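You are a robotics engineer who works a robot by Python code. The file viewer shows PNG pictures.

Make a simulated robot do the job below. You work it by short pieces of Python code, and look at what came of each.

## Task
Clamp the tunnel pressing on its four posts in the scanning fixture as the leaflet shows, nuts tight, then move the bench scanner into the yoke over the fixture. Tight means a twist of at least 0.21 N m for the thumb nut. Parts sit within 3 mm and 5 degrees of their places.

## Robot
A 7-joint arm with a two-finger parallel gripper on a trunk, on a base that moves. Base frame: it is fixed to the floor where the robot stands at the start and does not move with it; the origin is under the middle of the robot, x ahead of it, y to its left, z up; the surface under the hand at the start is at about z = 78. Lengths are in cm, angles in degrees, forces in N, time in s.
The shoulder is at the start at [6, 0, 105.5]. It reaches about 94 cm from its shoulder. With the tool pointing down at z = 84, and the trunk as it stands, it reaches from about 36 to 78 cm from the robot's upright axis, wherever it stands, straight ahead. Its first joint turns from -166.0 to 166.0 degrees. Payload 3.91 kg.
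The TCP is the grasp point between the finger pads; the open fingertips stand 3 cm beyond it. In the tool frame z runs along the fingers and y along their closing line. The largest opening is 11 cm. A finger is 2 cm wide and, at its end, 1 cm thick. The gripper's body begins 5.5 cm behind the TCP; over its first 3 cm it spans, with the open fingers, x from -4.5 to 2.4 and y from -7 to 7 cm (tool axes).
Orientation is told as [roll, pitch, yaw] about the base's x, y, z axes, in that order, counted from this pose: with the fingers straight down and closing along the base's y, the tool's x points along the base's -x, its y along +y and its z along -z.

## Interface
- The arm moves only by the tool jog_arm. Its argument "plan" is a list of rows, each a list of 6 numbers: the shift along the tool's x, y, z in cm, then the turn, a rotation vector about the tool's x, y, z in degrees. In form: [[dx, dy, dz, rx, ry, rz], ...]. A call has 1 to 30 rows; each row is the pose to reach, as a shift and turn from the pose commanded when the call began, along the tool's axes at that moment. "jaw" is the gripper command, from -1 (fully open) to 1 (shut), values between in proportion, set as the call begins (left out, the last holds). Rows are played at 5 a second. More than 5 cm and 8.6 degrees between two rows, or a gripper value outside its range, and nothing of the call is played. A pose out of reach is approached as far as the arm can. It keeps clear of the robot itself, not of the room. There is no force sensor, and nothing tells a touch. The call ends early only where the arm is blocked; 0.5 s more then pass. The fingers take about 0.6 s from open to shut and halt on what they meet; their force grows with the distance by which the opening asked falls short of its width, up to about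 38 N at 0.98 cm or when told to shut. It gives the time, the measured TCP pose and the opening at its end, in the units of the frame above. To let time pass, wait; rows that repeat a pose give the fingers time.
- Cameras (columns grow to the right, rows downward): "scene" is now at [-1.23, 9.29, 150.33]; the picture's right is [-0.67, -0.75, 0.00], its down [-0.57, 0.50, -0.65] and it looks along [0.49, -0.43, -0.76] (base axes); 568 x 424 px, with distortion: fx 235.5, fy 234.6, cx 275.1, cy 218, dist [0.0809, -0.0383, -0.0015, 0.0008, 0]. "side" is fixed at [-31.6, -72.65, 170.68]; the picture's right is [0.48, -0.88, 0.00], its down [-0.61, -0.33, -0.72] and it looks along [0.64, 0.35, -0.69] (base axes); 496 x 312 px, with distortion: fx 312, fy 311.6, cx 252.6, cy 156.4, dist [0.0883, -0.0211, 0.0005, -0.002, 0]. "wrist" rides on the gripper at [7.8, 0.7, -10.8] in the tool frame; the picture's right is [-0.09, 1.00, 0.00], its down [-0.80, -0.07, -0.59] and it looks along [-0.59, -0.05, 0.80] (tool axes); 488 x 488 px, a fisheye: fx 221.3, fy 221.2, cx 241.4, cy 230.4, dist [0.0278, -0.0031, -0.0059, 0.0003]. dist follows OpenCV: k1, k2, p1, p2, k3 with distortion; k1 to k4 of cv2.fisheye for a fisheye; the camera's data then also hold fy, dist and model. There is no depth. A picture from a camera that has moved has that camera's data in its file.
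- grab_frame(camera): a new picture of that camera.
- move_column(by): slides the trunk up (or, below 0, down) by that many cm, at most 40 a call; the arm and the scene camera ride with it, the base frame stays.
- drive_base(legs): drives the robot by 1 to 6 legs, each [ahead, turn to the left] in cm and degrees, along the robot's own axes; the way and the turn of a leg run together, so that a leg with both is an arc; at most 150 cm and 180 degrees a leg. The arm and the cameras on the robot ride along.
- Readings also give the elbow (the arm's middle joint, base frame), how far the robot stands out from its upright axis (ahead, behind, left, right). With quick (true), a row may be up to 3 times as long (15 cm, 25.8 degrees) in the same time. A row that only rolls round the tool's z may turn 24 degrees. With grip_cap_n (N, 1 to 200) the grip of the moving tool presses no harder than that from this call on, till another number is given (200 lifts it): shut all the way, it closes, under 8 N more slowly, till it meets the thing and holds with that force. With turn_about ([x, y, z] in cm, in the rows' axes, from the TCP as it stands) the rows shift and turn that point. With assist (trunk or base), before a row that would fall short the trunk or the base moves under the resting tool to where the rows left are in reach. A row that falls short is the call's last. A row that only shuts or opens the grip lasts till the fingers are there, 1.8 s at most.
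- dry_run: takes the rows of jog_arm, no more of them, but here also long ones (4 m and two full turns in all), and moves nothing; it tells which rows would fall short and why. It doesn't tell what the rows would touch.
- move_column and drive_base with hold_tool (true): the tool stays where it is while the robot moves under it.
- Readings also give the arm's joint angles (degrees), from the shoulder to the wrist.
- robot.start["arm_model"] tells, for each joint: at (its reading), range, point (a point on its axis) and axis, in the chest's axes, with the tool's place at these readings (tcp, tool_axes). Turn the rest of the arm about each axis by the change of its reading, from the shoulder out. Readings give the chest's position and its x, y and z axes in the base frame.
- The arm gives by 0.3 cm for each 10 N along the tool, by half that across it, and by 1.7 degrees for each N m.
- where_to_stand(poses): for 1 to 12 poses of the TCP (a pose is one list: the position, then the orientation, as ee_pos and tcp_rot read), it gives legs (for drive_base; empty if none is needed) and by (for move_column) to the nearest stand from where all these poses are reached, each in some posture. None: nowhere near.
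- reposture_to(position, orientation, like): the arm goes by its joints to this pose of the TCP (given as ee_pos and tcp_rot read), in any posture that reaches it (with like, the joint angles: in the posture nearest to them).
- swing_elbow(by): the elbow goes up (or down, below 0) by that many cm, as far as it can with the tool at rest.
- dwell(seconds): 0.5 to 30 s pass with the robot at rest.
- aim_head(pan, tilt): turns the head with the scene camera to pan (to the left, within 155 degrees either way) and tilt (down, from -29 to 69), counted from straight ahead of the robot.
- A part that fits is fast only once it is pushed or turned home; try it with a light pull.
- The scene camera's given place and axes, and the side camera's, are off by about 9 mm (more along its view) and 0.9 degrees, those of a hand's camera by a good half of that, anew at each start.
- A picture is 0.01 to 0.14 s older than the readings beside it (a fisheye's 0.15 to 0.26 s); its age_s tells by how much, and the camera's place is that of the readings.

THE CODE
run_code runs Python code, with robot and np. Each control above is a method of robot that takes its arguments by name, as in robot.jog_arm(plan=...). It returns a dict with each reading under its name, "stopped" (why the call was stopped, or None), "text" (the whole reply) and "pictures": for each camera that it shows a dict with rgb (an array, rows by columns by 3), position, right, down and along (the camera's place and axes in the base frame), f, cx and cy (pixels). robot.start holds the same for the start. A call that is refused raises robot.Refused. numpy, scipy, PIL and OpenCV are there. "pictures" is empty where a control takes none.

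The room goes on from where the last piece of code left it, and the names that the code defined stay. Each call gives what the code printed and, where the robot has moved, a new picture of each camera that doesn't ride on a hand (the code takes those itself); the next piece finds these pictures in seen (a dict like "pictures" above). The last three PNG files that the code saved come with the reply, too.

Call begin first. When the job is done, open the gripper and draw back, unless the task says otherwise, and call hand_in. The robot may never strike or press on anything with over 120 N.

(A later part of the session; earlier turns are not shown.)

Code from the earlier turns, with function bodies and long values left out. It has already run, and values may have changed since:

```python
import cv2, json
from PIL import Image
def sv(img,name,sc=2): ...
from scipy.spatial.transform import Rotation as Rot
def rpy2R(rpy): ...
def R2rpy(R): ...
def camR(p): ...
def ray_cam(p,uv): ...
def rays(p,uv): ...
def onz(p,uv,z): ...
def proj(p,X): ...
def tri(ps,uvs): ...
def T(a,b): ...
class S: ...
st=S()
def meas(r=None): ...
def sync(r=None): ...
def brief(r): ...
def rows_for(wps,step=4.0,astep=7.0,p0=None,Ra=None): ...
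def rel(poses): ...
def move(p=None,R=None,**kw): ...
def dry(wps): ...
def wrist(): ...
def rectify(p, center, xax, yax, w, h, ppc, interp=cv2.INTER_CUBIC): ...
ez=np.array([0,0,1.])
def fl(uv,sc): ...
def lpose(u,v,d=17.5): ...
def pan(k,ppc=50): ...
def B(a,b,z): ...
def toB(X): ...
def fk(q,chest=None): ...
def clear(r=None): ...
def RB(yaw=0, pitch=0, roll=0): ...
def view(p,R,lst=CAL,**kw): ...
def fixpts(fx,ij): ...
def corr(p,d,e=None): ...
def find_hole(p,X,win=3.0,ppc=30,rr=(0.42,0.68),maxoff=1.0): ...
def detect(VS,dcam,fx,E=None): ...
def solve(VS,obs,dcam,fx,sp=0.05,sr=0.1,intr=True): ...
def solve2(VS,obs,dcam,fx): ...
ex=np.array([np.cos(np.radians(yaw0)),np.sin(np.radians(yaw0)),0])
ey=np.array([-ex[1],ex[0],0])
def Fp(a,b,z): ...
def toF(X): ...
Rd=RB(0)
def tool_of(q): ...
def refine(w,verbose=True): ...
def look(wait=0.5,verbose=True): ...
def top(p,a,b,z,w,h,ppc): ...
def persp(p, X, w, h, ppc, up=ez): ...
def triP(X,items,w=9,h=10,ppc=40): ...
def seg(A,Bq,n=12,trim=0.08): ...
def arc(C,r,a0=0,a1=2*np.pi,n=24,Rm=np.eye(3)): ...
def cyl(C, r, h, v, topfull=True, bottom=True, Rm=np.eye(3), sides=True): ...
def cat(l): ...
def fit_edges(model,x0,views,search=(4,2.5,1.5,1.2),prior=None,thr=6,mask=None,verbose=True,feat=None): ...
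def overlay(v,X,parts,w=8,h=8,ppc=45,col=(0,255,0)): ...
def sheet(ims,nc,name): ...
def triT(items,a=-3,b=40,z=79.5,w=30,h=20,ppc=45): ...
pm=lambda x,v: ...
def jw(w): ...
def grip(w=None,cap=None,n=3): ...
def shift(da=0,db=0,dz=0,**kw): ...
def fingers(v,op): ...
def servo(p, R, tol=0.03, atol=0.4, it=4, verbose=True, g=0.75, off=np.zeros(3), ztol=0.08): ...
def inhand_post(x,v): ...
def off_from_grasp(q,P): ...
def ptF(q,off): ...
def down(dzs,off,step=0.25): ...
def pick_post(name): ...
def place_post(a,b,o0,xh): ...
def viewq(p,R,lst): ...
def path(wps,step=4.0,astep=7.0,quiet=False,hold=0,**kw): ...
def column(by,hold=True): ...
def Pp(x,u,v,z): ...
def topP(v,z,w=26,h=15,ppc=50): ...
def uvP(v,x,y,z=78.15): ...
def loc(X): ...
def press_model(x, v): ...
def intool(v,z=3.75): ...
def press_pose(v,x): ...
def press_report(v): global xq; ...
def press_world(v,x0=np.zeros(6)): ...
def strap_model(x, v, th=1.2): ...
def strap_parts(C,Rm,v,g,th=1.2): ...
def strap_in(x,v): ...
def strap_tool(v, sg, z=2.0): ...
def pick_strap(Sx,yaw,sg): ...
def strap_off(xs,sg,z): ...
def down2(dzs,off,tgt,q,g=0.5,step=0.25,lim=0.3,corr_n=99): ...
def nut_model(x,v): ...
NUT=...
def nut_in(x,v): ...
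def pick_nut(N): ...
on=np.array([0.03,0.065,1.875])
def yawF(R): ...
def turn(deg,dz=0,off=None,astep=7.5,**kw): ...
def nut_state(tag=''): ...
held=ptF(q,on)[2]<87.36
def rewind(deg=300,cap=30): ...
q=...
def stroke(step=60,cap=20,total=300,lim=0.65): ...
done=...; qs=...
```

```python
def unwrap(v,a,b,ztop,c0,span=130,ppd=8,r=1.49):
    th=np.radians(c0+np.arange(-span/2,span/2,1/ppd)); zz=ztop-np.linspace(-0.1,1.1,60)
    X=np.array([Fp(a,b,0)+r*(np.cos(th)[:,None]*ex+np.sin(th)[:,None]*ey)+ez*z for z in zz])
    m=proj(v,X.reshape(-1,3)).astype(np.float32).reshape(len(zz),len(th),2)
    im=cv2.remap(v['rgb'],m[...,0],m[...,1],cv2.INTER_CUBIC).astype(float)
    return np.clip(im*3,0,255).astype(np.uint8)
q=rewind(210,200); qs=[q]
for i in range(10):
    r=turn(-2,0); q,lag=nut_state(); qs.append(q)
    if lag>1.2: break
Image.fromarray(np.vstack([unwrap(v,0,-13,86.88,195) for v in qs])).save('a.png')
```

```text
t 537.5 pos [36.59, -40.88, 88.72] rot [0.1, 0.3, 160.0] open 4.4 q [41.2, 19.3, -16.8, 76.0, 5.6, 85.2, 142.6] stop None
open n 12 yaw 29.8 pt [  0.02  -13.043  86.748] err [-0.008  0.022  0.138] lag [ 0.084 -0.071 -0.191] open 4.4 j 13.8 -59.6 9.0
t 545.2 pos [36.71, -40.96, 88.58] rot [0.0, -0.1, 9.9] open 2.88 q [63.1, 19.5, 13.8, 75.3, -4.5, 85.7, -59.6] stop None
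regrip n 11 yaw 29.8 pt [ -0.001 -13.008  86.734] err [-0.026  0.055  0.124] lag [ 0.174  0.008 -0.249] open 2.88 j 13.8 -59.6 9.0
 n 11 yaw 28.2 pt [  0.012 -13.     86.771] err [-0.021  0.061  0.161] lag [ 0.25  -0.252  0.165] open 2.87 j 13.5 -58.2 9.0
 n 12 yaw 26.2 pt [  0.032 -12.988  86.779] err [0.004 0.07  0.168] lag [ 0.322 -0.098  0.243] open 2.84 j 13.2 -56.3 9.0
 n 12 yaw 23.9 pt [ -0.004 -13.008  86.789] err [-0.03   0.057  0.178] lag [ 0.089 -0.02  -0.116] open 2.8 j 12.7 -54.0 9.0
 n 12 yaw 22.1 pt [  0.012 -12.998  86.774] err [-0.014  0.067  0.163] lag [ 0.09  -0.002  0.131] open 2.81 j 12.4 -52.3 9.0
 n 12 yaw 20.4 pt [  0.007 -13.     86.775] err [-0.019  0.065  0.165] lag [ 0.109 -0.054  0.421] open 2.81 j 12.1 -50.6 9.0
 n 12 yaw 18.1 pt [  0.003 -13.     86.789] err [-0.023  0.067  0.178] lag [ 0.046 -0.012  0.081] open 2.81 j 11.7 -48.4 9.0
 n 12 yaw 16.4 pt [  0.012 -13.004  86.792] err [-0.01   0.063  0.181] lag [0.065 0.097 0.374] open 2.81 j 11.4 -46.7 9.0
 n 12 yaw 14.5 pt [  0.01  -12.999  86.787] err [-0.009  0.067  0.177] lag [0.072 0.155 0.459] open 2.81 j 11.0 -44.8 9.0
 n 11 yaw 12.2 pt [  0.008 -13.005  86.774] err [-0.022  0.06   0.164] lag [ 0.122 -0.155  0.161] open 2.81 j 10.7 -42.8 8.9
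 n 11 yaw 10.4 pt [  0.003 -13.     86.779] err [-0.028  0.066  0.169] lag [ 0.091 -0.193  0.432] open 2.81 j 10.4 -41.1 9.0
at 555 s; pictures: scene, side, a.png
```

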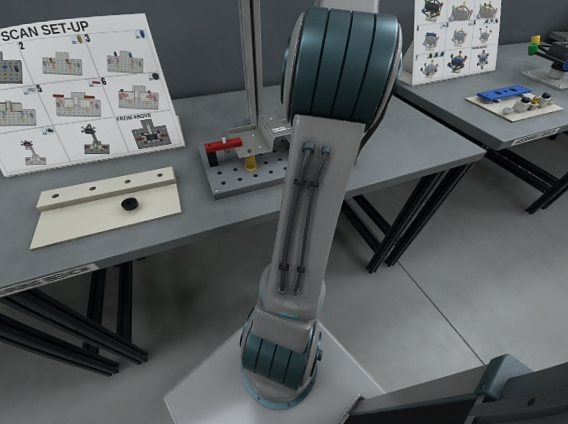

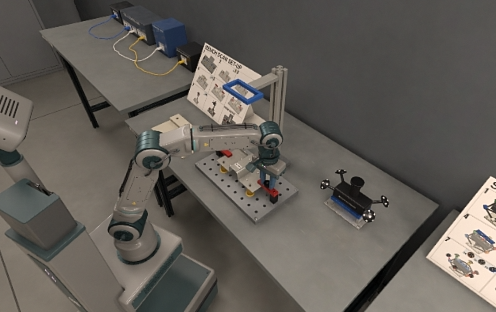

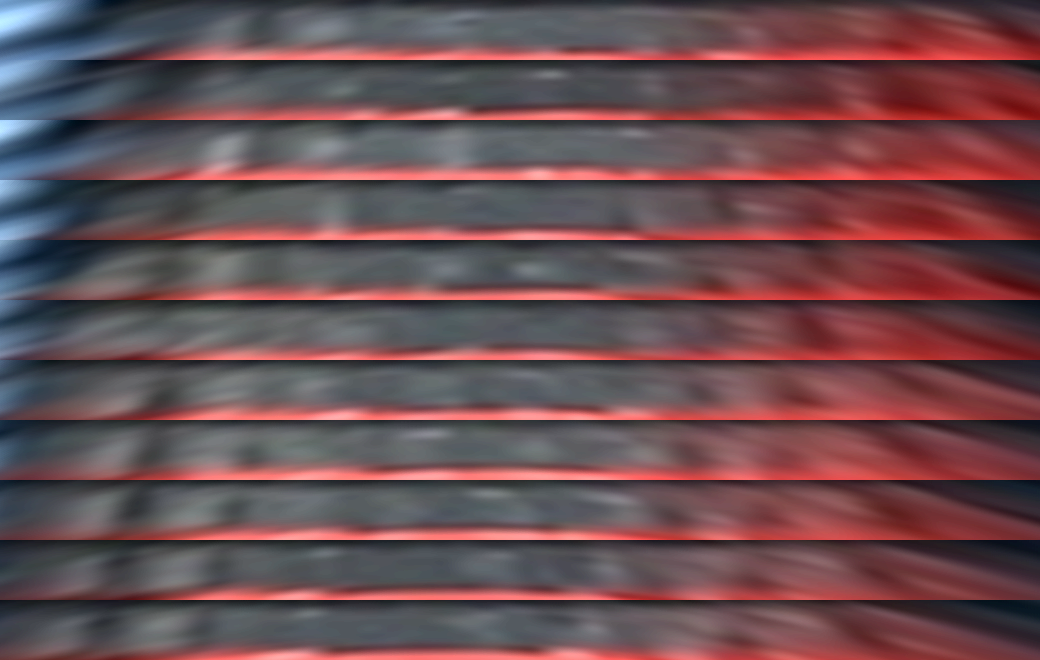

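```python
qs=[q]
for i in range(12):
    r=turn(-3,0); q,lag=nut_state(); qs.append(q)
    if lag>1.0: break
Image.fromarray(np.vstack([unwrap(v,0,-13,86.88,175) for v in qs])).save('a.png')
```

```text
n 11 yaw 7.6 pt [  0.003 -13.     86.787] err [-0.028  0.067  0.176] lag [ 0.066 -0.191  0.582] open 2.81 j 9.8 -38.4 9.0
 n 10 yaw 4.5 pt [ -0.001 -13.002  86.774] err [-0.032  0.064  0.164] lag [ 0.085 -0.206  0.547] open 2.83 j 9.3 -35.5 9.0
 n 10 yaw 1.4 pt [ -0.008 -13.003  86.773] err [-0.037  0.061  0.162] lag [ 0.15  -0.163  0.441] open 2.83 j 8.8 -32.6 8.9
 n 9 yaw -1.5 pt [ -0.001 -13.007  86.772] err [-0.025  0.055  0.162] lag [0.219 0.004 0.486] open 2.83 j 8.3 -29.7 9.0
 n 9 yaw -4.4 pt [  0.009 -13.012  86.765] err [-0.009  0.047  0.154] lag [0.321 0.179 0.637] open 2.83 j 7.8 -27.0 8.9
 n 9 yaw -7.8 pt [  0.008 -12.994  86.763] err [-0.022  0.07   0.152] lag [ 0.142 -0.164  0.234] open 2.83 j 7.2 -23.7 8.9
 n 9 yaw -10.5 pt [ -0.005 -13.     86.779] err [-0.038  0.064  0.168] lag [ 0.151 -0.255  0.538] open 2.83 j 6.8 -21.2 8.9
 n 9 yaw -13.7 pt [  0.002 -12.994  86.766] err [-0.03   0.07   0.155] lag [ 0.147 -0.229  0.341] open 2.83 j 6.2 -18.1 8.9
 n 9 yaw -16.4 pt [ -0.005 -12.994  86.772] err [-0.038  0.07   0.161] lag [ 0.125 -0.275  0.621] open 2.83 j 5.7 -15.5 8.9
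 n 8 yaw -19.8 pt [ -0.005 -12.998  86.764] err [-0.038  0.064  0.153] lag [ 0.214 -0.239  0.249] open 2.83 j 7.5 -11.7 8.9
 n 7 yaw -22.2 pt [  0.007 -12.987  86.774] err [-0.025  0.079  0.163] lag [ 0.094 -0.215  0.804] open 2.84 j 7.1 -9.2 8.9
 n 7 yaw -25.6 pt [  0.03  -13.005  86.774] err [-0.002  0.059  0.164] lag [ 0.124 -0.22   0.375] open 2.87 j 6.5 -6.0 8.9
at 568 s; pictures: scene, side, a.png
```

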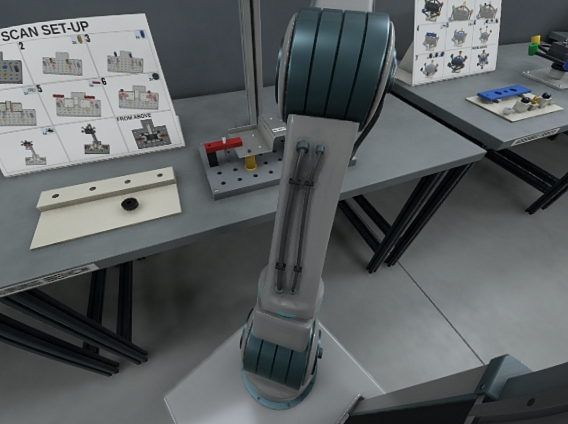

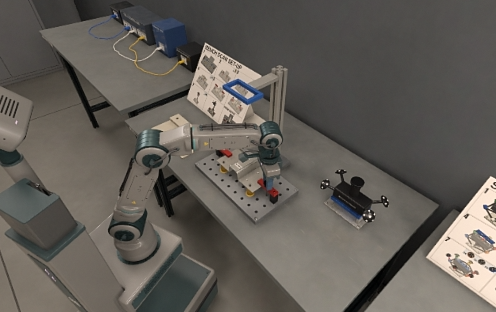

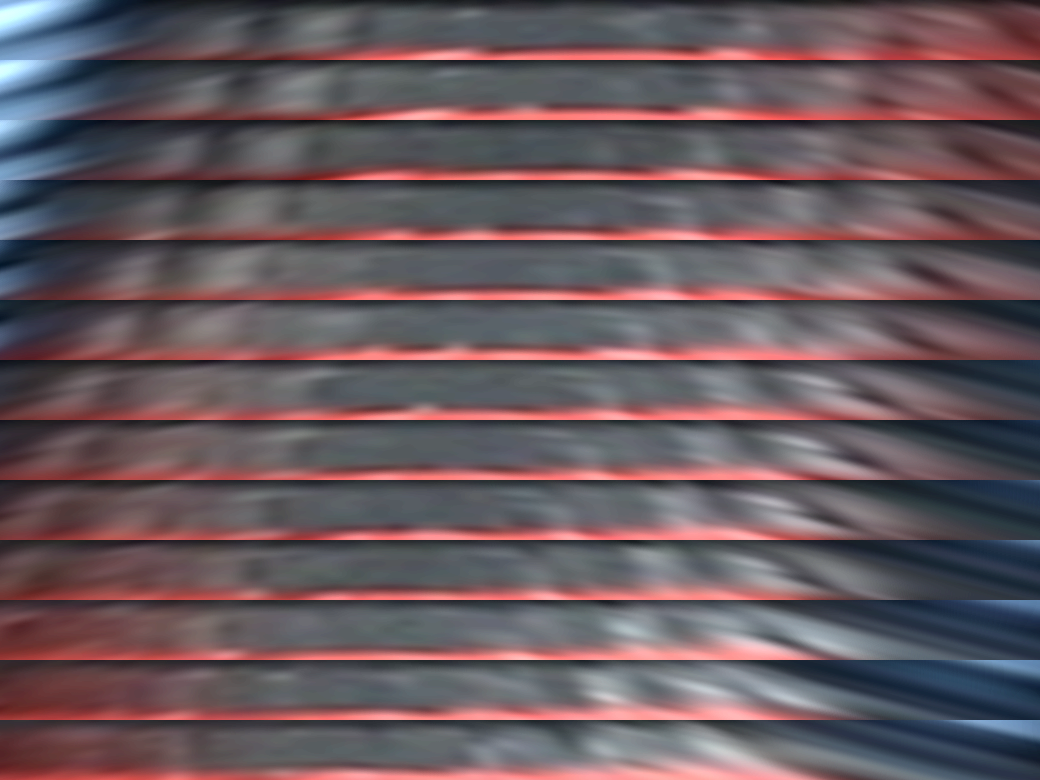

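```python
def springback(deg=-6,step=3):
    q0,_=nut_state('before')
    for i in range(int(abs(deg)/step)):
        turn(-step,0); q1,_=nut_state('turned')
    r=robot.jog_arm(plan=[[0]*6]*2,jaw=jw(4.4)); st.last=r
    q2,_=nut_state('opened')
    d=toB(np.degrees(Rot.from_matrix(q1['tR']@q2['tR'].T).as_rotvec()))
    print('spring-back',d,'-> %.2f N m'%(d[2]/1.7))
    return q1,q2
qa,qb=springback(-6)
turn(45,0); q,_=nut_state('open'); grip(None,cap=200,n=4)
qc,qd=springback(-18)
Image.fromarray(np.vstack([unwrap(v,0,-13,86.88,165) for v in (qs[-1],qa,qb,qc,qd)])).save('a.png')
```

```text
before n 7 yaw -25.8 pt [  0.03  -13.007  86.781] err [-0.002  0.058  0.17 ] lag [ 0.124 -0.214  0.193] open 2.87 j 6.5 -5.9 8.9
turned n 6 yaw -28.6 pt [  0.042 -13.01   86.782] err [0.011 0.056 0.172] lag [ 0.055 -0.19   0.383] open 2.88 j 6.0 -3.2 8.9
turned n 6 yaw -31.5 pt [  0.061 -13.025  86.788] err [0.03  0.043 0.177] lag [ 0.013 -0.19   0.494] open 2.87 j 5.5 -0.4 8.9
opened n 7 yaw -32.1 pt [  0.074 -13.03   86.765] err [0.043 0.037 0.155] lag [ 0.044 -0.191 -0.07 ] open 4.38 j 5.4 0.1 8.9
spring-back [-0.032  0.001  0.564] -> 0.33 N m
open n 11 yaw 12.8 pt [  0.107 -13.078  86.768] err [ 0.079 -0.019  0.158] lag [ 0.262 -0.057 -0.239] open 4.38 j 11.3 -43.3 9.0
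t 575.3 pos [36.74, -41.02, 88.57] rot [0.1, 0.1, -7.2] open 2.83 q [61.1, 19.6, 11.2, 75.1, -3.8, 85.9, -43.1] stop None
before n 12 yaw 12.7 pt [  0.08  -12.983  86.782] err [0.058 0.083 0.172] lag [ 0.091  0.104 -0.296] open 2.83 j 11.2 -43.1 9.0
turned n 11 yaw 10.3 pt [  0.04  -12.997  86.772] err [0.01  0.069 0.162] lag [ 0.078 -0.14   0.293] open 2.78 j 10.8 -40.9 9.0
turned n 11 yaw 7.3 pt [  0.011 -12.997  86.771] err [-0.015  0.068  0.16 ] lag [ 0.119 -0.046  0.295] open 2.78 j 10.3 -38.0 9.0
turned n 10 yaw 4.6 pt [  0.067 -12.996  86.775] err [0.045 0.068 0.164] lag [0.159 0.08  0.61 ] open 2.83 j 9.8 -35.3 8.9
turned n 10 yaw 1.3 pt [  0.059 -13.002  86.788] err [0.034 0.062 0.178] lag [ 0.173 -0.006  0.293] open 2.85 j 9.2 -32.2 8.9
turned n 9 yaw -1.5 pt [  0.081 -13.013  86.785] err [0.058 0.048 0.174] lag [0.231 0.033 0.522] open 2.87 j 8.7 -29.5 8.9
turned n 9 yaw -4.5 pt [  0.076 -13.023  86.795] err [0.048 0.036 0.184] lag [ 0.296 -0.104  0.508] open 2.89 j 8.2 -26.7 8.9
opened n 10 yaw -5.1 pt [  0.08  -13.036  86.884] err [0.054 0.026 0.274] lag [ 0.224 -0.023 -0.091] open 4.39 j 8.1 -26.2 8.9
spring-back [ 0.072 -0.082  0.598] -> 0.35 N m
at 584 s; pictures: scene, side, a.png
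```

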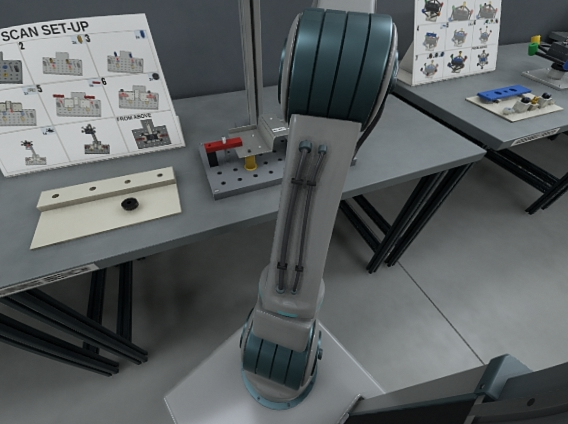

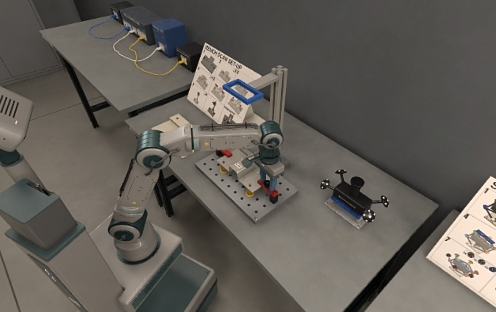

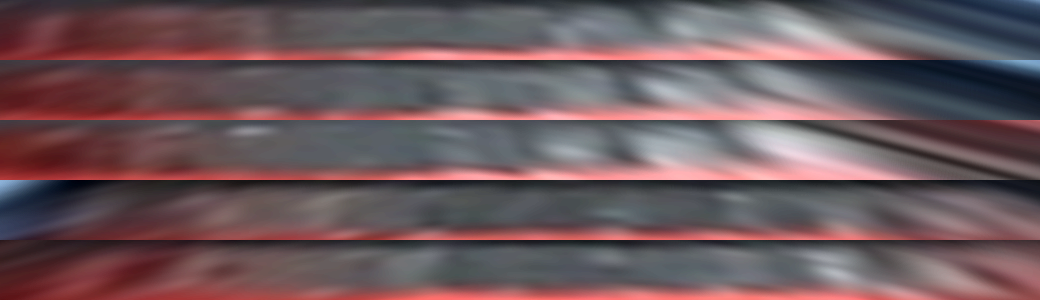

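```python
shift(dz=2.6,step=1.3); move(Fp(0,-13,91.2),Rd); qa=look()
NR=fit_edges(nut_model,[0,-13,86.87,1.505,0.93,0.416],[qa],search=(2,1.2),prior=[0.01,0.01,0.5,.01,.01,.01])
Image.fromarray(persp(qa,Fp(0,-13,85.5),14,10,60)[0]).save('b.png')
path([(Fp(-8,-13,91.2),Rd),(Fp(-8,25,91.2),Rd),(Fp(-7.5,36.1,89),Rd)])
q=look(); Image.fromarray(top(q,-8,35,80.08,16,14,40)).save('c.png')
Nx=fit_edges(nut_model,NUT[1],[q],search=(3,2,1.2),prior=[1,1,0.01,.01,.01,.01])
```

```text
t 584.8 pos [36.6, -41.03, 91.25] rot [0.2, 0.0, -24.9] open 4.39 q [58.8, 19.7, 8.0, 70.4, -2.5, 90.2, -26.3] stop None
t 585.4 pos [36.69, -40.79, 91.5] rot [0.0, -0.4, -19.9] open 4.39 q [59.3, 19.1, 8.7, 71.0, -2.6, 89.7, -31.2] stop None
holes 12 rms 0.10 tool [ -0.025 -12.927  91.435] err vs cmd [-0.025  0.073  0.235] [ 0.116 -0.261 -0.128]
fit [  0.001 -12.984  86.83    1.502   0.928   0.418] n 75 mad 0.15
t 589.3 pos [46.43, 7.91, 89.33] rot [-0.1, -0.2, -20.0] open 4.39 q [31.7, 4.7, 45.8, 95.2, -3.6, 81.4, 34.6] stop None
holes 9 rms 0.06 tool [-7.381 36.297 89.264] err vs cmd [0.119 0.197 0.264] [ 0.063 -0.213 -0.104]
fit [-7.53  36.176 80.083  1.501  0.951  0.403] n 78 mad 0.11
at 590 s; pictures: scene, side, b.png, c.png
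```

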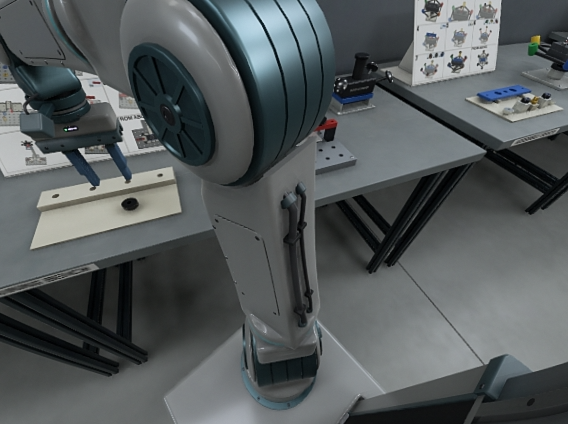

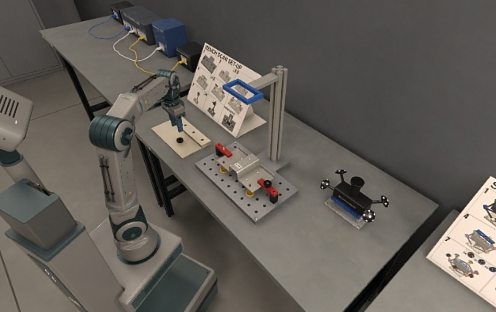

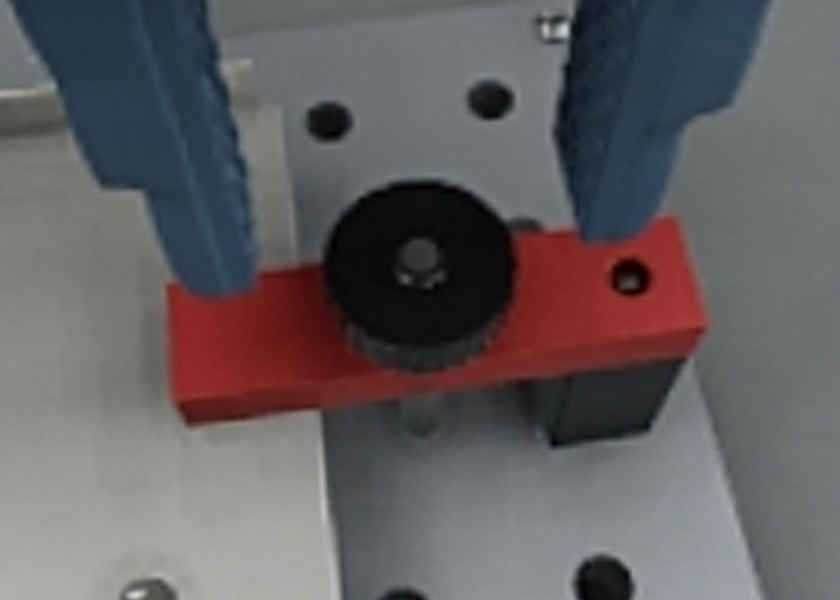

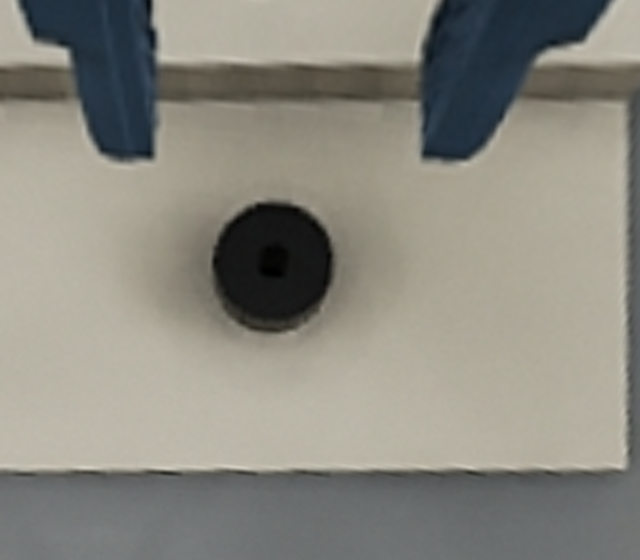

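```python
o0,xn=pick_nut(Nx)
on=np.array([(o0[0]+2*xn[0])/3,xn[1],o0[2]]); print(on)
if 2.75<st.last['opening']<3.05:
    path([(Fp(-7.5,33,91.2),Rd),(Fp(-4,20,91.2),RB(40)),(Fp(0,13,91.0),RB(80)),(Fp(0,13,90.9),RB(150))]); print(clear())
    q=servo(Fp(0,13.01,88.9),RB(150),off=on,it=5,ztol=0.15,tol=0.04,g=0.6)
    xn=fit_edges(nut_in,xn,[q],search=(2,1.2),prior=[0.3,0.3,0.01,1])
    brief(st.last)
    Image.fromarray(overlay(q,Fp(0,13,87),nut_in(xn,q)+cyl(Fp(0,13,86.95),0.4,1.6,q),14,14,60)).save('b.png')
```

```text
t 590.5 pos [46.48, 7.78, 86.12] rot [0.0, -0.1, -20.0] open 4.57 q [31.3, 5.2, 45.3, 99.7, -3.8, 76.5, 34.8] stop None
holes 8 rms 0.09 tool [-7.319 36.239 86.22 ] err vs cmd [0.21  0.132 0.22 ] [-0.008 -0.137 -0.192]
fit [-7.507 36.154 80.082  1.496  0.952  0.406] n 78 mad 0.09
t 592.3 pos [46.3, 7.67, 81.89] rot [0.0, -0.1, -20.1] open 4.57 q [30.6, 6.2, 44.7, 105.8, -4.7, 69.7, 35.6] stop None
 servo n 4 miss [-0.017  0.049 -0.008] [-0.032 -0.     0.166]
 servo n 4 miss [-0.016  0.05  -0.01 ] [-0.027 -0.005  0.166]
 servo n 4 miss [ 0.028 -0.062 -0.02 ] [-0.033  0.169  0.185]
 servo n 4 miss [ 0.027 -0.064 -0.019] [-0.033  0.168  0.185]
 servo n 4 miss [ 0.027 -0.063 -0.019] [-0.032  0.17   0.187]
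fit [-7.486 36.166 80.082  1.493  0.956  0.418] n 72 mad 0.16
t 597.6 pos [46.28, 7.74, 81.86] rot [0.0, -0.1, -20.0] open 2.9 q [30.5, 6.2, 44.7, 105.8, -4.7, 69.7, 35.6] stop None
holes 4 rms 0.08 tool [-7.555 36.094 81.918] err vs cmd [0.149 0.159 0.173] [-0.026 -0.14  -0.077]
t 599.7 pos [46.22, 7.72, 85.88] rot [0.0, -0.1, -20.0] open 2.9 q [30.6, 4.6, 44.1, 100.6, -3.4, 75.9, 34.3] stop None
holes 7 rms 0.07 tool [-7.546 36.022 85.944] err vs cmd [0.159 0.087 0.199] [ 0.064 -0.055 -0.194]
off [-0.065  0.073  1.829]
fit [-0.057  0.067  1.831  0.941] n 40 mad 0.20
fit [-0.047  0.073  1.831  0.097] n 42 mad 0.19
[-0.053  0.073  1.829]
t 605.3 pos [45.67, -16.53, 91.09] rot [-0.1, 0.2, 130.1] open 2.9 q [56.9, 7.3, 38.5, 89.3, -4.5, 84.8, -148.4] stop None
[22.2  9.1  9.3]
 servo n 6 miss [-0.038 -0.173 -0.327] [-0.059  0.262 -0.071]
 servo n 6 miss [ 0.008 -0.018 -0.187] [-0.131  0.264 -0.007]
 servo n 6 miss [-0.006 -0.051 -0.065] [-0.02   0.189  0.015]
 servo n 6 miss [-0.005 -0.052 -0.066] [-0.019  0.19   0.015]
 servo n 6 miss [0.059 0.051 0.017] [-0.069  0.423 -0.008]
 servo n 6 miss [0.059 0.052 0.012] [-0.072  0.425 -0.01 ]
fit [-0.079  0.068  1.834  1.935] n 43 mad 0.18
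t 610.4 pos [45.42, -16.59, 90.79] rot [-0.2, 0.2, 130.0] open 2.9 q [57.1, 7.1, 38.4, 90.0, -4.4, 84.2, -148.6] stop None
at 610 s; pictures: scene, side, a.png, b.png
```

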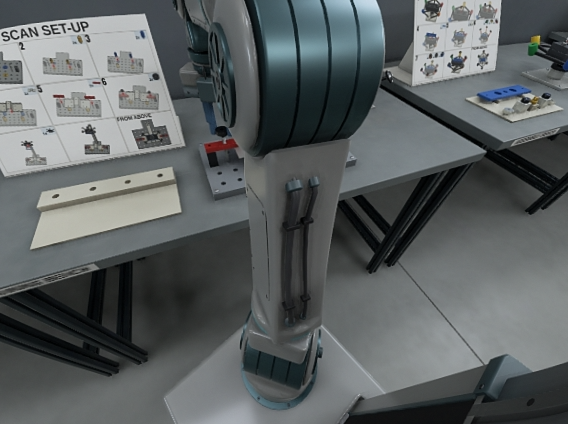

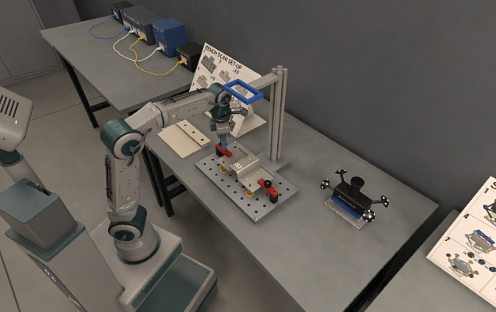

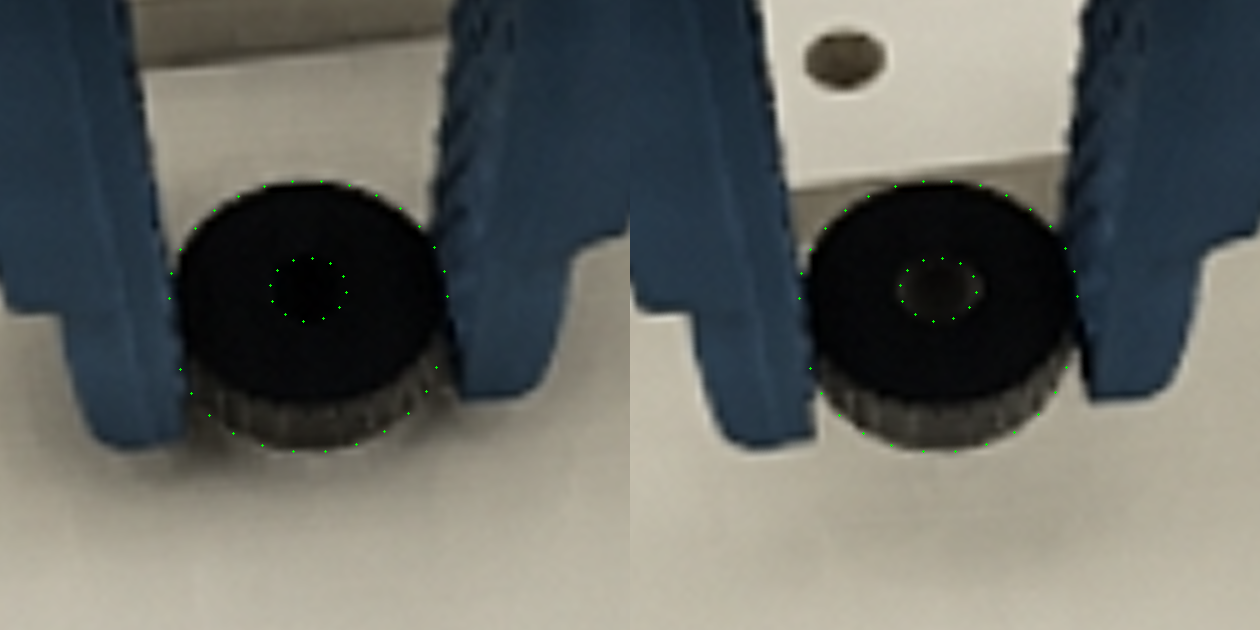

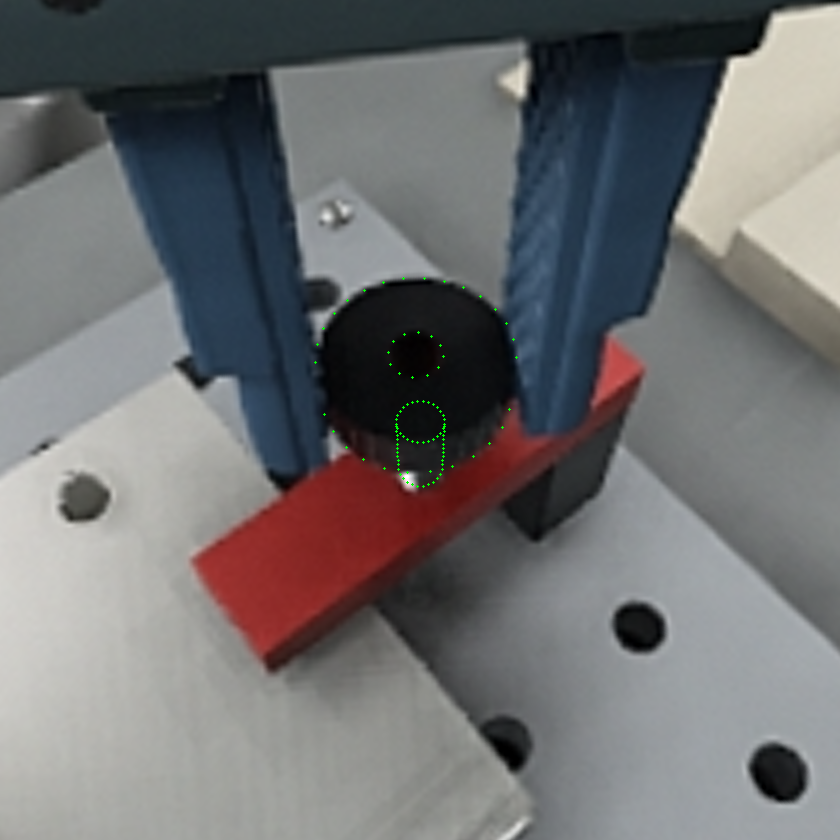

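```python
qs=down2([-0.15]*12,on,(0,13.01),q,corr_n=3,g=0.45,lim=0.17)
sheet([persp(v,Fp(0,13,87),7,7,34)[0] for v in qs],6,'a.png')
```

```text
n 6 pt [ 0.018 13.058 88.776] err [0.049 0.213 0.231] ang [ 0.103 -0.435  0.002] open 2.9 None
n 6 pt [-0.01  13.013 88.588] err [0.026 0.188 0.194] ang [ 0.162 -0.533  0.015] open 2.9 None
n 6 pt [ 0.008 13.04  88.456] err [0.043 0.221 0.212] ang [ 0.041 -0.445 -0.007] open 2.9 None
n 6 pt [ 0.006 13.052 88.317] err [0.04  0.233 0.223] ang [ 0.02  -0.489 -0.031] open 2.9 None
n 6 pt [ 0.03  13.035 88.147] err [0.068 0.213 0.202] ang [ 0.114 -0.357 -0.013] open 2.9 None
n 6 pt [ 0.014 13.04  88.001] err [0.047 0.219 0.206] ang [ 0.075 -0.514 -0.007] open 2.9 None
n 6 pt [ 0.036 13.039 87.846] err [0.069 0.218 0.201] ang [ 0.069 -0.476 -0.002] open 2.9 None
n 6 pt [ 0.038 13.027 87.725] err [0.071 0.204 0.23 ] ang [ 0.148 -0.493 -0.015] open 2.9 None
n 6 pt [ 0.029 13.005 87.541] err [0.063 0.184 0.197] ang [ 0.07  -0.482 -0.011] open 2.9 None
n 6 pt [ 0.016 12.98  87.419] err [0.052 0.163 0.224] ang [-0.05  -0.411  0.012] open 2.9 None
n 6 pt [ 0.015 12.981 87.418] err [0.05  0.164 0.374] ang [-0.053 -0.45   0.014] open 2.9 None
resists
at 621 s; pictures: scene, side, a.png
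```

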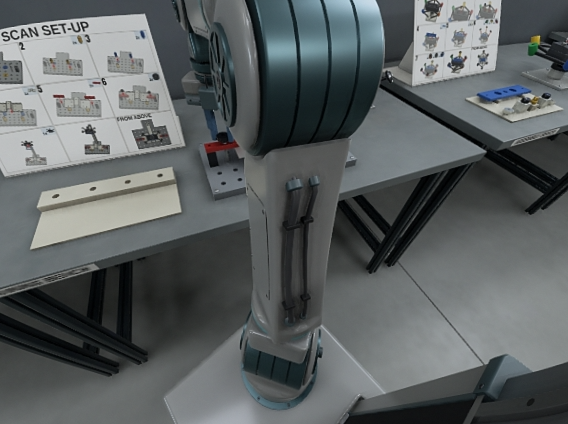

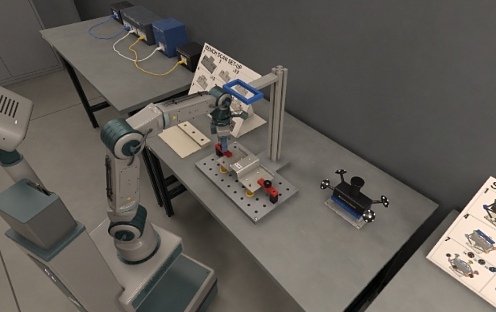

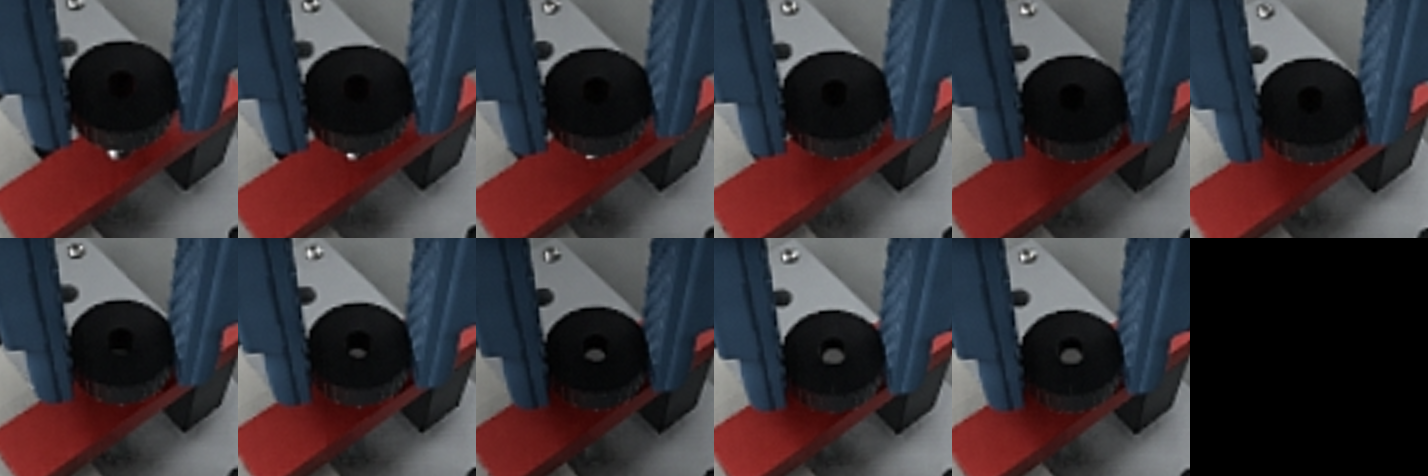

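```python
for i in range(3):
    r=turn(-100,-0.035); q,lag=nut_state()
    if r['stopped'] or lag>0.9: break
z0=ptF(q,on)[2]
shift(dz=0.33,quiet=True); q,lag=nut_state('pull')
held=ptF(q,on)[2]<z0+0.05 and z0<87.36
shift(dz=-0.15,quiet=True); q,lag=nut_state('neutral')
print('held',held)
def stroke(step=60,cap=20,total=300,lim=0.65,y0=150):
    q=rewind(int(round((y0-yawF(st.R))%360)) ,cap); qs=[q]; done=False
    for i in range(int(total/step)):
        r=turn(-step,-0.125*step/360); q,lag=nut_state(); qs.append(q)
        if r['stopped'] or lag>lim: done=True; break
    return qs,done
if held:
    on=np.array([0,0.07,on[2]])
    for k in range(4):
        qs,done=stroke(100)
        if done: break
    sheet([persp(v,v['tp']+v['tR'][:,2]*2.3,7,7,50)[0] for v in qs],4,'a.png')
```

```text
n 6 yaw 50.0 pt [-0.014 12.986 87.414] err [0.032 0.172 0.405] lag [-0.146 -0.073 -0.043] open 2.88 j 27.7 -50.0 10.1
 n 13 yaw -50.0 pt [-0.025 13.036 87.35 ] err [0.017 0.216 0.375] lag [ 0.031 -0.228 -0.021] open 2.88 j 18.9 49.2 10.3
 n 11 yaw -150.1 pt [ 0.034 13.016 87.31 ] err [0.067 0.194 0.37 ] lag [ 0.121 -0.507 -0.119] open 2.88 j 17.9 149.1 10.4
pull n 11 yaw -150.1 pt [ 0.035 13.017 87.308] err [0.07  0.196 0.038] lag [ 0.091 -0.446 -0.139] open 2.88 j 17.9 149.2 10.4
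neutral n 11 yaw -150.2 pt [ 0.035 13.013 87.302] err [0.073 0.193 0.182] lag [ 0.059 -0.358 -0.146] open 2.88 j 17.9 149.3 10.4
held True
t 635.1 pos [45.57, -16.57, 89.16] rot [0.1, 0.2, -170.1] open 4.42 q [38.8, 6.1, 17.8, 92.5, -1.9, 81.4, 149.2] stop None
open n 7 yaw 150.0 pt [ 0.076 13.062 87.283] err [0.07  0.213 0.163] lag [ 0.048 -0.308 -0.022] open 4.42 j 35.9 -148.5 10.2
t 645.9 pos [45.54, -16.62, 89.13] rot [0.1, 0.1, 130.0] open 2.92 q [54.7, 7.3, 35.8, 92.2, -4.3, 82.0, -148.5] stop None
regrip n 6 yaw 149.9 pt [ 0.042 12.991 87.271] err [0.042 0.148 0.151] lag [-0.151 -0.14  -0.105] open 2.92 j 35.8 -148.5 10.2
 n 6 yaw 49.7 pt [ 0.024 13.023 87.269] err [0.03  0.17  0.184] lag [ 0.187  0.067 -0.247] open 2.88 j 31.6 -49.3 10.2
 n 13 yaw -50.2 pt [ 0.055 12.939 87.21 ] err [0.047 0.094 0.159] lag [-0.066 -0.374 -0.176] open 2.83 j 22.1 49.6 10.4
 n 11 yaw -150.3 pt [-0.088 12.959 87.147] err [-0.088  0.117  0.131] lag [-0.173 -0.12  -0.308] open 2.86 j 13.5 149.1 10.5
t 658.8 pos [45.65, -16.39, 89.12] rot [0.4, -0.2, -170.0] open 4.35 q [34.8, 6.0, 13.6, 92.3, -1.8, 81.9, 149.2] stop None
open n 7 yaw 150.0 pt [ 0.142 13.052 87.221] err [0.144 0.198 0.205] lag [ 0.202 -0.059  0.029] open 4.35 j 38.1 -148.2 10.2
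t 669.7 pos [45.64, -16.71, 89.02] rot [0.1, -0.2, 130.0] open 2.86 q [56.6, 7.6, 38.0, 92.2, -4.7, 82.0, -148.2] stop None
regrip n 6 yaw 149.9 pt [ 0.073 12.94  87.196] err [0.075 0.09  0.181] lag [ 0.096 -0.08  -0.067] open 2.86 j 38.0 -148.2 10.2
 n 6 yaw 49.9 pt [-0.049 12.931 87.19 ] err [-0.041  0.083  0.209] lag [ 0.012  0.142 -0.143] open 2.86 j 27.4 -50.0 10.2
 n 13 yaw -50.0 pt [-0.048 13.065 87.139] err [-0.043  0.215  0.193] lag [0.074 0.042 0.042] open 2.86 j 18.5 49.1 10.5
 n 11 yaw -150.0 pt [ 0.06  13.039 87.072] err [0.061 0.189 0.16 ] lag [ 0.092 -0.112  0.049] open 2.86 j 15.4 148.8 10.5
t 682.9 pos [45.59, -16.51, 89.02] rot [0.0, -0.1, -169.8] open 4.36 q [36.7, 6.2, 15.4, 92.5, -1.7, 81.6, 148.7] stop None
open n 7 yaw 149.9 pt [ 0.055 13.008 87.079] err [0.058 0.162 0.168] lag [-0.045 -0.052 -0.051] open 4.36 j 38.9 -148.0 10.4
t 693.6 pos [45.52, -16.59, 89.03] rot [0.2, -0.2, 129.9] open 2.86 q [57.4, 7.6, 38.9, 92.4, -4.9, 81.9, -148.0] stop None
regrip n 6 yaw 149.9 pt [ 0.034 12.974 87.06 ] err [0.036 0.13  0.148] lag [-0.094 -0.047 -0.094] open 2.86 j 38.9 -148.0 10.4
 n 6 yaw 49.8 pt [-0.025 12.982 87.066] err [-0.016  0.139  0.189] lag [-0.132  0.147 -0.207] open 2.86 j 28.0 -49.7 10.4
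 n 13 yaw -50.1 pt [-0.021 13.041 87.015] err [-0.019  0.191  0.173] lag [ 0.09  -0.07  -0.088] open 2.86 j 19.1 49.2 10.6
 n 11 yaw -150.4 pt [ 0.033 13.022 86.957] err [0.029 0.174 0.15 ] lag [ 0.021 -0.27  -0.348] open 2.86 j 16.5 149.3 10.7
t 705.9 pos [45.69, -16.48, 88.92] rot [0.2, 0.1, -170.2] open 4.48 q [37.6, 6.1, 16.5, 92.7, -1.9, 81.3, 149.3] stop None
open n 7 yaw 149.9 pt [ 0.077 13.019 87.017] err [0.082 0.174 0.21 ] lag [-0.086  0.017 -0.096] open 4.48 j 38.8 -147.9 10.4
t 716.7 pos [45.61, -16.64, 89.01] rot [0.3, -0.1, 129.8] open 2.86 q [57.3, 7.6, 38.8, 92.5, -4.9, 81.8, -147.9] stop None
regrip n 6 yaw 149.9 pt [ 0.051 12.968 87.009] err [0.056 0.124 0.202] lag [-0.105  0.041 -0.128] open 2.86 j 38.8 -147.9 10.4
 n 6 yaw 49.9 pt [-0.037 12.971 87.021] err [-0.028  0.126  0.248] lag [-0.082  0.155 -0.079] open 2.86 j 28.0 -49.9 10.5
 n 13 yaw -50.0 pt [-0.031 13.047 86.951] err [-0.029  0.196  0.213] lag [ 0.096 -0.088 -0.022] open 2.86 j 19.0 49.2 10.6
 n 11 yaw -149.8 pt [ 0.004 13.003 86.888] err [0.002 0.158 0.185] lag [-0.065 -0.188  0.225] open 2.86 j 16.5 148.8 10.7
at 728 s; pictures: scene, side, a.png
```

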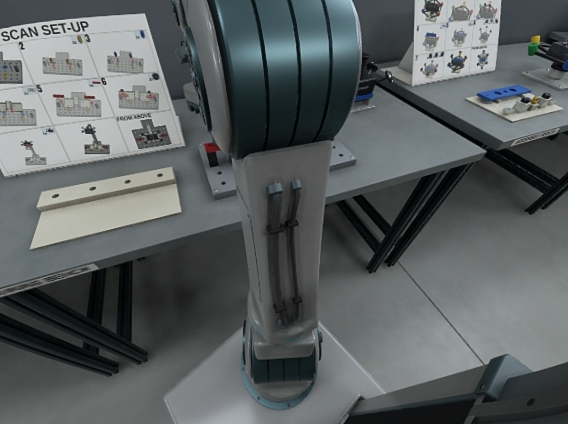

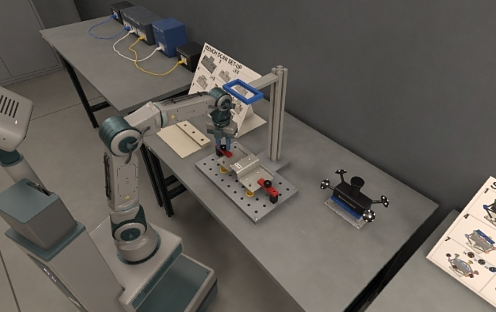

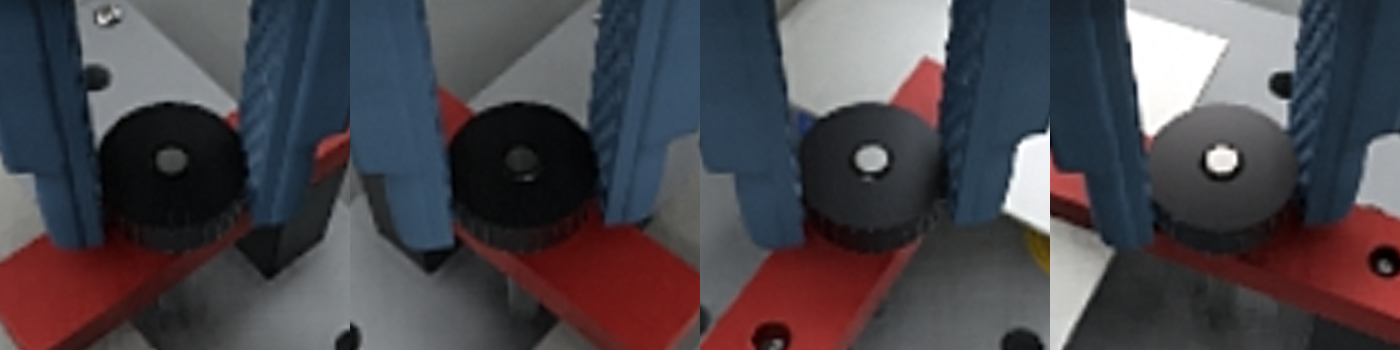

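```python
q=rewind(210,200); qs=[q]; ops=[]
for i in range(16):
    r=turn(-10,-0.002); q,lag=nut_state(); qs.append(q); ops.append(st.last['opening'])
    if lag>1.1 or (i>5 and ops[-1]-min(ops)>0.06 and lag>0.35): break
```

```text
t 729.1 pos [45.53, -16.58, 88.71] rot [0.2, -0.1, -170.1] open 4.37 q [37.5, 6.2, 16.5, 92.9, -2.0, 81.2, 149.4] stop None
open n 5 yaw 59.8 pt [ 0.12  12.944 86.975] err [0.127 0.093 0.271] lag [ 0.086  0.105 -0.187] open 4.37 j 30.2 -59.5 10.4
t 736.8 pos [45.48, -16.56, 88.72] rot [0.3, -0.2, 40.0] open 2.84 q [50.1, 6.9, 30.2, 92.7, -3.1, 81.5, -59.6] stop None
regrip n 5 yaw 59.9 pt [ 0.006 13.016 86.967] err [0.016 0.165 0.263] lag [ 0.097  0.186 -0.097] open 2.84 j 30.2 -59.6 10.4
 n 6 yaw 50.2 pt [ 0.013 12.999 86.973] err [0.018 0.148 0.272] lag [0.148 0.009 0.245] open 2.84 j 29.2 -50.2 10.4
 n 6 yaw 40.4 pt [ 0.014 13.007 86.963] err [0.02  0.158 0.264] lag [0.071 0.059 0.409] open 2.84 j 28.3 -40.4 10.5
 n 8 yaw 30.5 pt [ 0.009 12.984 86.97 ] err [0.02  0.13  0.272] lag [0.237 0.204 0.513] open 2.84 j 27.3 -30.5 10.5
 n 9 yaw 20.5 pt [ 0.007 12.999 86.966] err [0.014 0.146 0.271] lag [0.164 0.059 0.516] open 2.84 j 26.3 -20.8 10.5
 n 9 yaw 10.4 pt [ 0.011 13.003 86.951] err [0.018 0.148 0.258] lag [0.221 0.095 0.422] open 2.84 j 25.3 -10.8 10.5
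 n 11 yaw 0.6 pt [ 0.028 13.01  86.954] err [0.027 0.159 0.263] lag [ 0.094 -0.179  0.631] open 2.84 j 24.5 -1.1 10.5
 n 12 yaw -9.2 pt [ 0.079 12.998 86.941] err [0.077 0.148 0.251] lag [ 0.093 -0.241  0.775] open 2.84 j 23.5 8.7 10.5
 n 12 yaw -19.7 pt [ 0.126 12.962 86.95 ] err [0.119 0.109 0.262] lag [ 0.163 -0.348  0.284] open 2.88 j 22.6 19.0 10.5
 n 12 yaw -29.9 pt [ 0.118 12.941 86.954] err [0.113 0.095 0.268] lag [-0.047 -0.298  0.065] open 2.82 j 21.7 29.3 10.6
 n 12 yaw -39.3 pt [ 0.118 12.913 86.939] err [0.111 0.067 0.255] lag [-0.066 -0.395  0.693] open 2.82 j 20.8 38.7 10.5
 n 13 yaw -49.6 pt [ 0.097 12.887 86.952] err [0.098 0.032 0.27 ] lag [ 0.218 -0.13   0.373] open 2.88 j 20.0 48.7 10.5
at 751 s; pictures: scene, side
```

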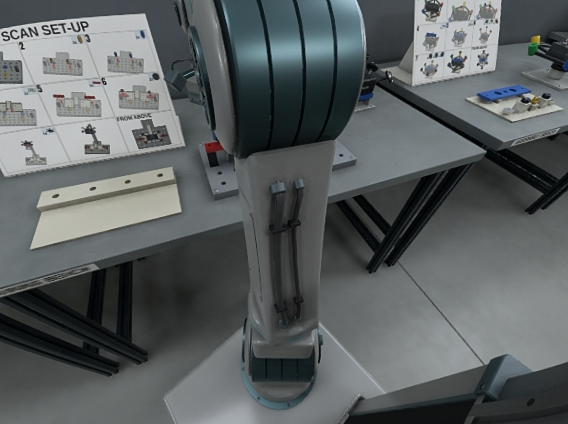

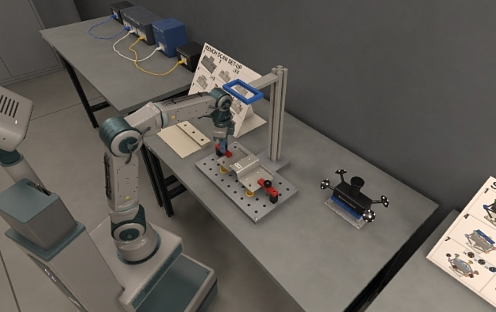

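```python
qa,qb=springback(-12)
turn(50,0); q,_=nut_state('open'); grip(None,cap=200,n=4)
qc,qd=springback(-15)
```

```text
before n 13 yaw -49.8 pt [ 0.093 12.889 86.953] err [0.093 0.035 0.272] lag [ 0.215 -0.153  0.253] open 2.88 j 20.0 48.8 10.5
turned n 12 yaw -52.5 pt [ 0.039 12.933 86.946] err [0.033 0.078 0.264] lag [ 0.208 -0.344  0.522] open 2.88 j 19.7 51.8 10.5
turned n 12 yaw -55.6 pt [ 0.08  12.887 86.943] err [0.076 0.037 0.261] lag [ 0.04  -0.282  0.36 ] open 2.87 j 19.5 54.7 10.6
turned n 12 yaw -59.1 pt [ 0.108 12.835 86.938] err [ 0.101 -0.013  0.256] lag [ 0.02  -0.337 -0.127] open 2.85 j 19.2 58.1 10.6
turned n 11 yaw -62.1 pt [ 0.064 12.882 86.941] err [0.055 0.036 0.259] lag [-0.059 -0.409 -0.081] open 2.87 j 18.9 61.1 10.6
opened n 11 yaw -62.1 pt [ 0.07  12.879 86.932] err [0.062 0.034 0.25 ] lag [-0.08  -0.394 -0.085] open 4.42 j 18.9 61.1 10.6
spring-back [ 0.021 -0.015  0.004] -> 0.00 N m
open n 12 yaw -12.2 pt [ 0.069 12.829 86.872] err [ 0.066 -0.012  0.191] lag [-0.19  -0.22  -0.217] open 4.42 j 20.6 11.3 10.6
t 760.3 pos [45.63, -16.62, 88.74] rot [0.3, -0.3, -31.9] open 2.85 q [41.6, 6.1, 20.6, 93.2, -2.1, 80.7, 11.2] stop None
before n 12 yaw -12.0 pt [ 0.099 12.99  86.891] err [0.097 0.144 0.21 ] lag [-0.04  -0.189 -0.028] open 2.85 j 20.6 11.2 10.5
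turned n 12 yaw -14.4 pt [ 0.118 12.981 86.889] err [0.116 0.133 0.208] lag [ 0.015 -0.194  0.648] open 2.84 j 20.4 13.6 10.6
turned n 11 yaw -17.7 pt [ 0.096 12.98  86.872] err [0.097 0.131 0.191] lag [ 0.058 -0.113  0.262] open 2.88 j 20.1 16.9 10.6
turned n 12 yaw -20.4 pt [ 0.091 12.978 86.891] err [0.089 0.127 0.209] lag [ 0.092 -0.208  0.601] open 2.89 j 19.9 19.5 10.6
turned n 12 yaw -23.5 pt [ 0.101 12.967 86.891] err [0.1   0.116 0.209] lag [ 0.109 -0.176  0.539] open 2.89 j 19.6 22.5 10.6
turned n 12 yaw -26.7 pt [ 0.085 12.968 86.898] err [0.081 0.115 0.217] lag [ 0.182 -0.259  0.339] open 2.89 j 26.1 26.4 10.5
opened n 11 yaw -27.0 pt [ 0.071 12.866 86.854] err [0.074 0.021 0.173] lag [-0.099 -0.056 -0.008] open 4.39 j 25.9 26.8 10.5
spring-back [ 0.281 -0.203  0.347] -> 0.20 N m
at 767 s; pictures: scene, side
```

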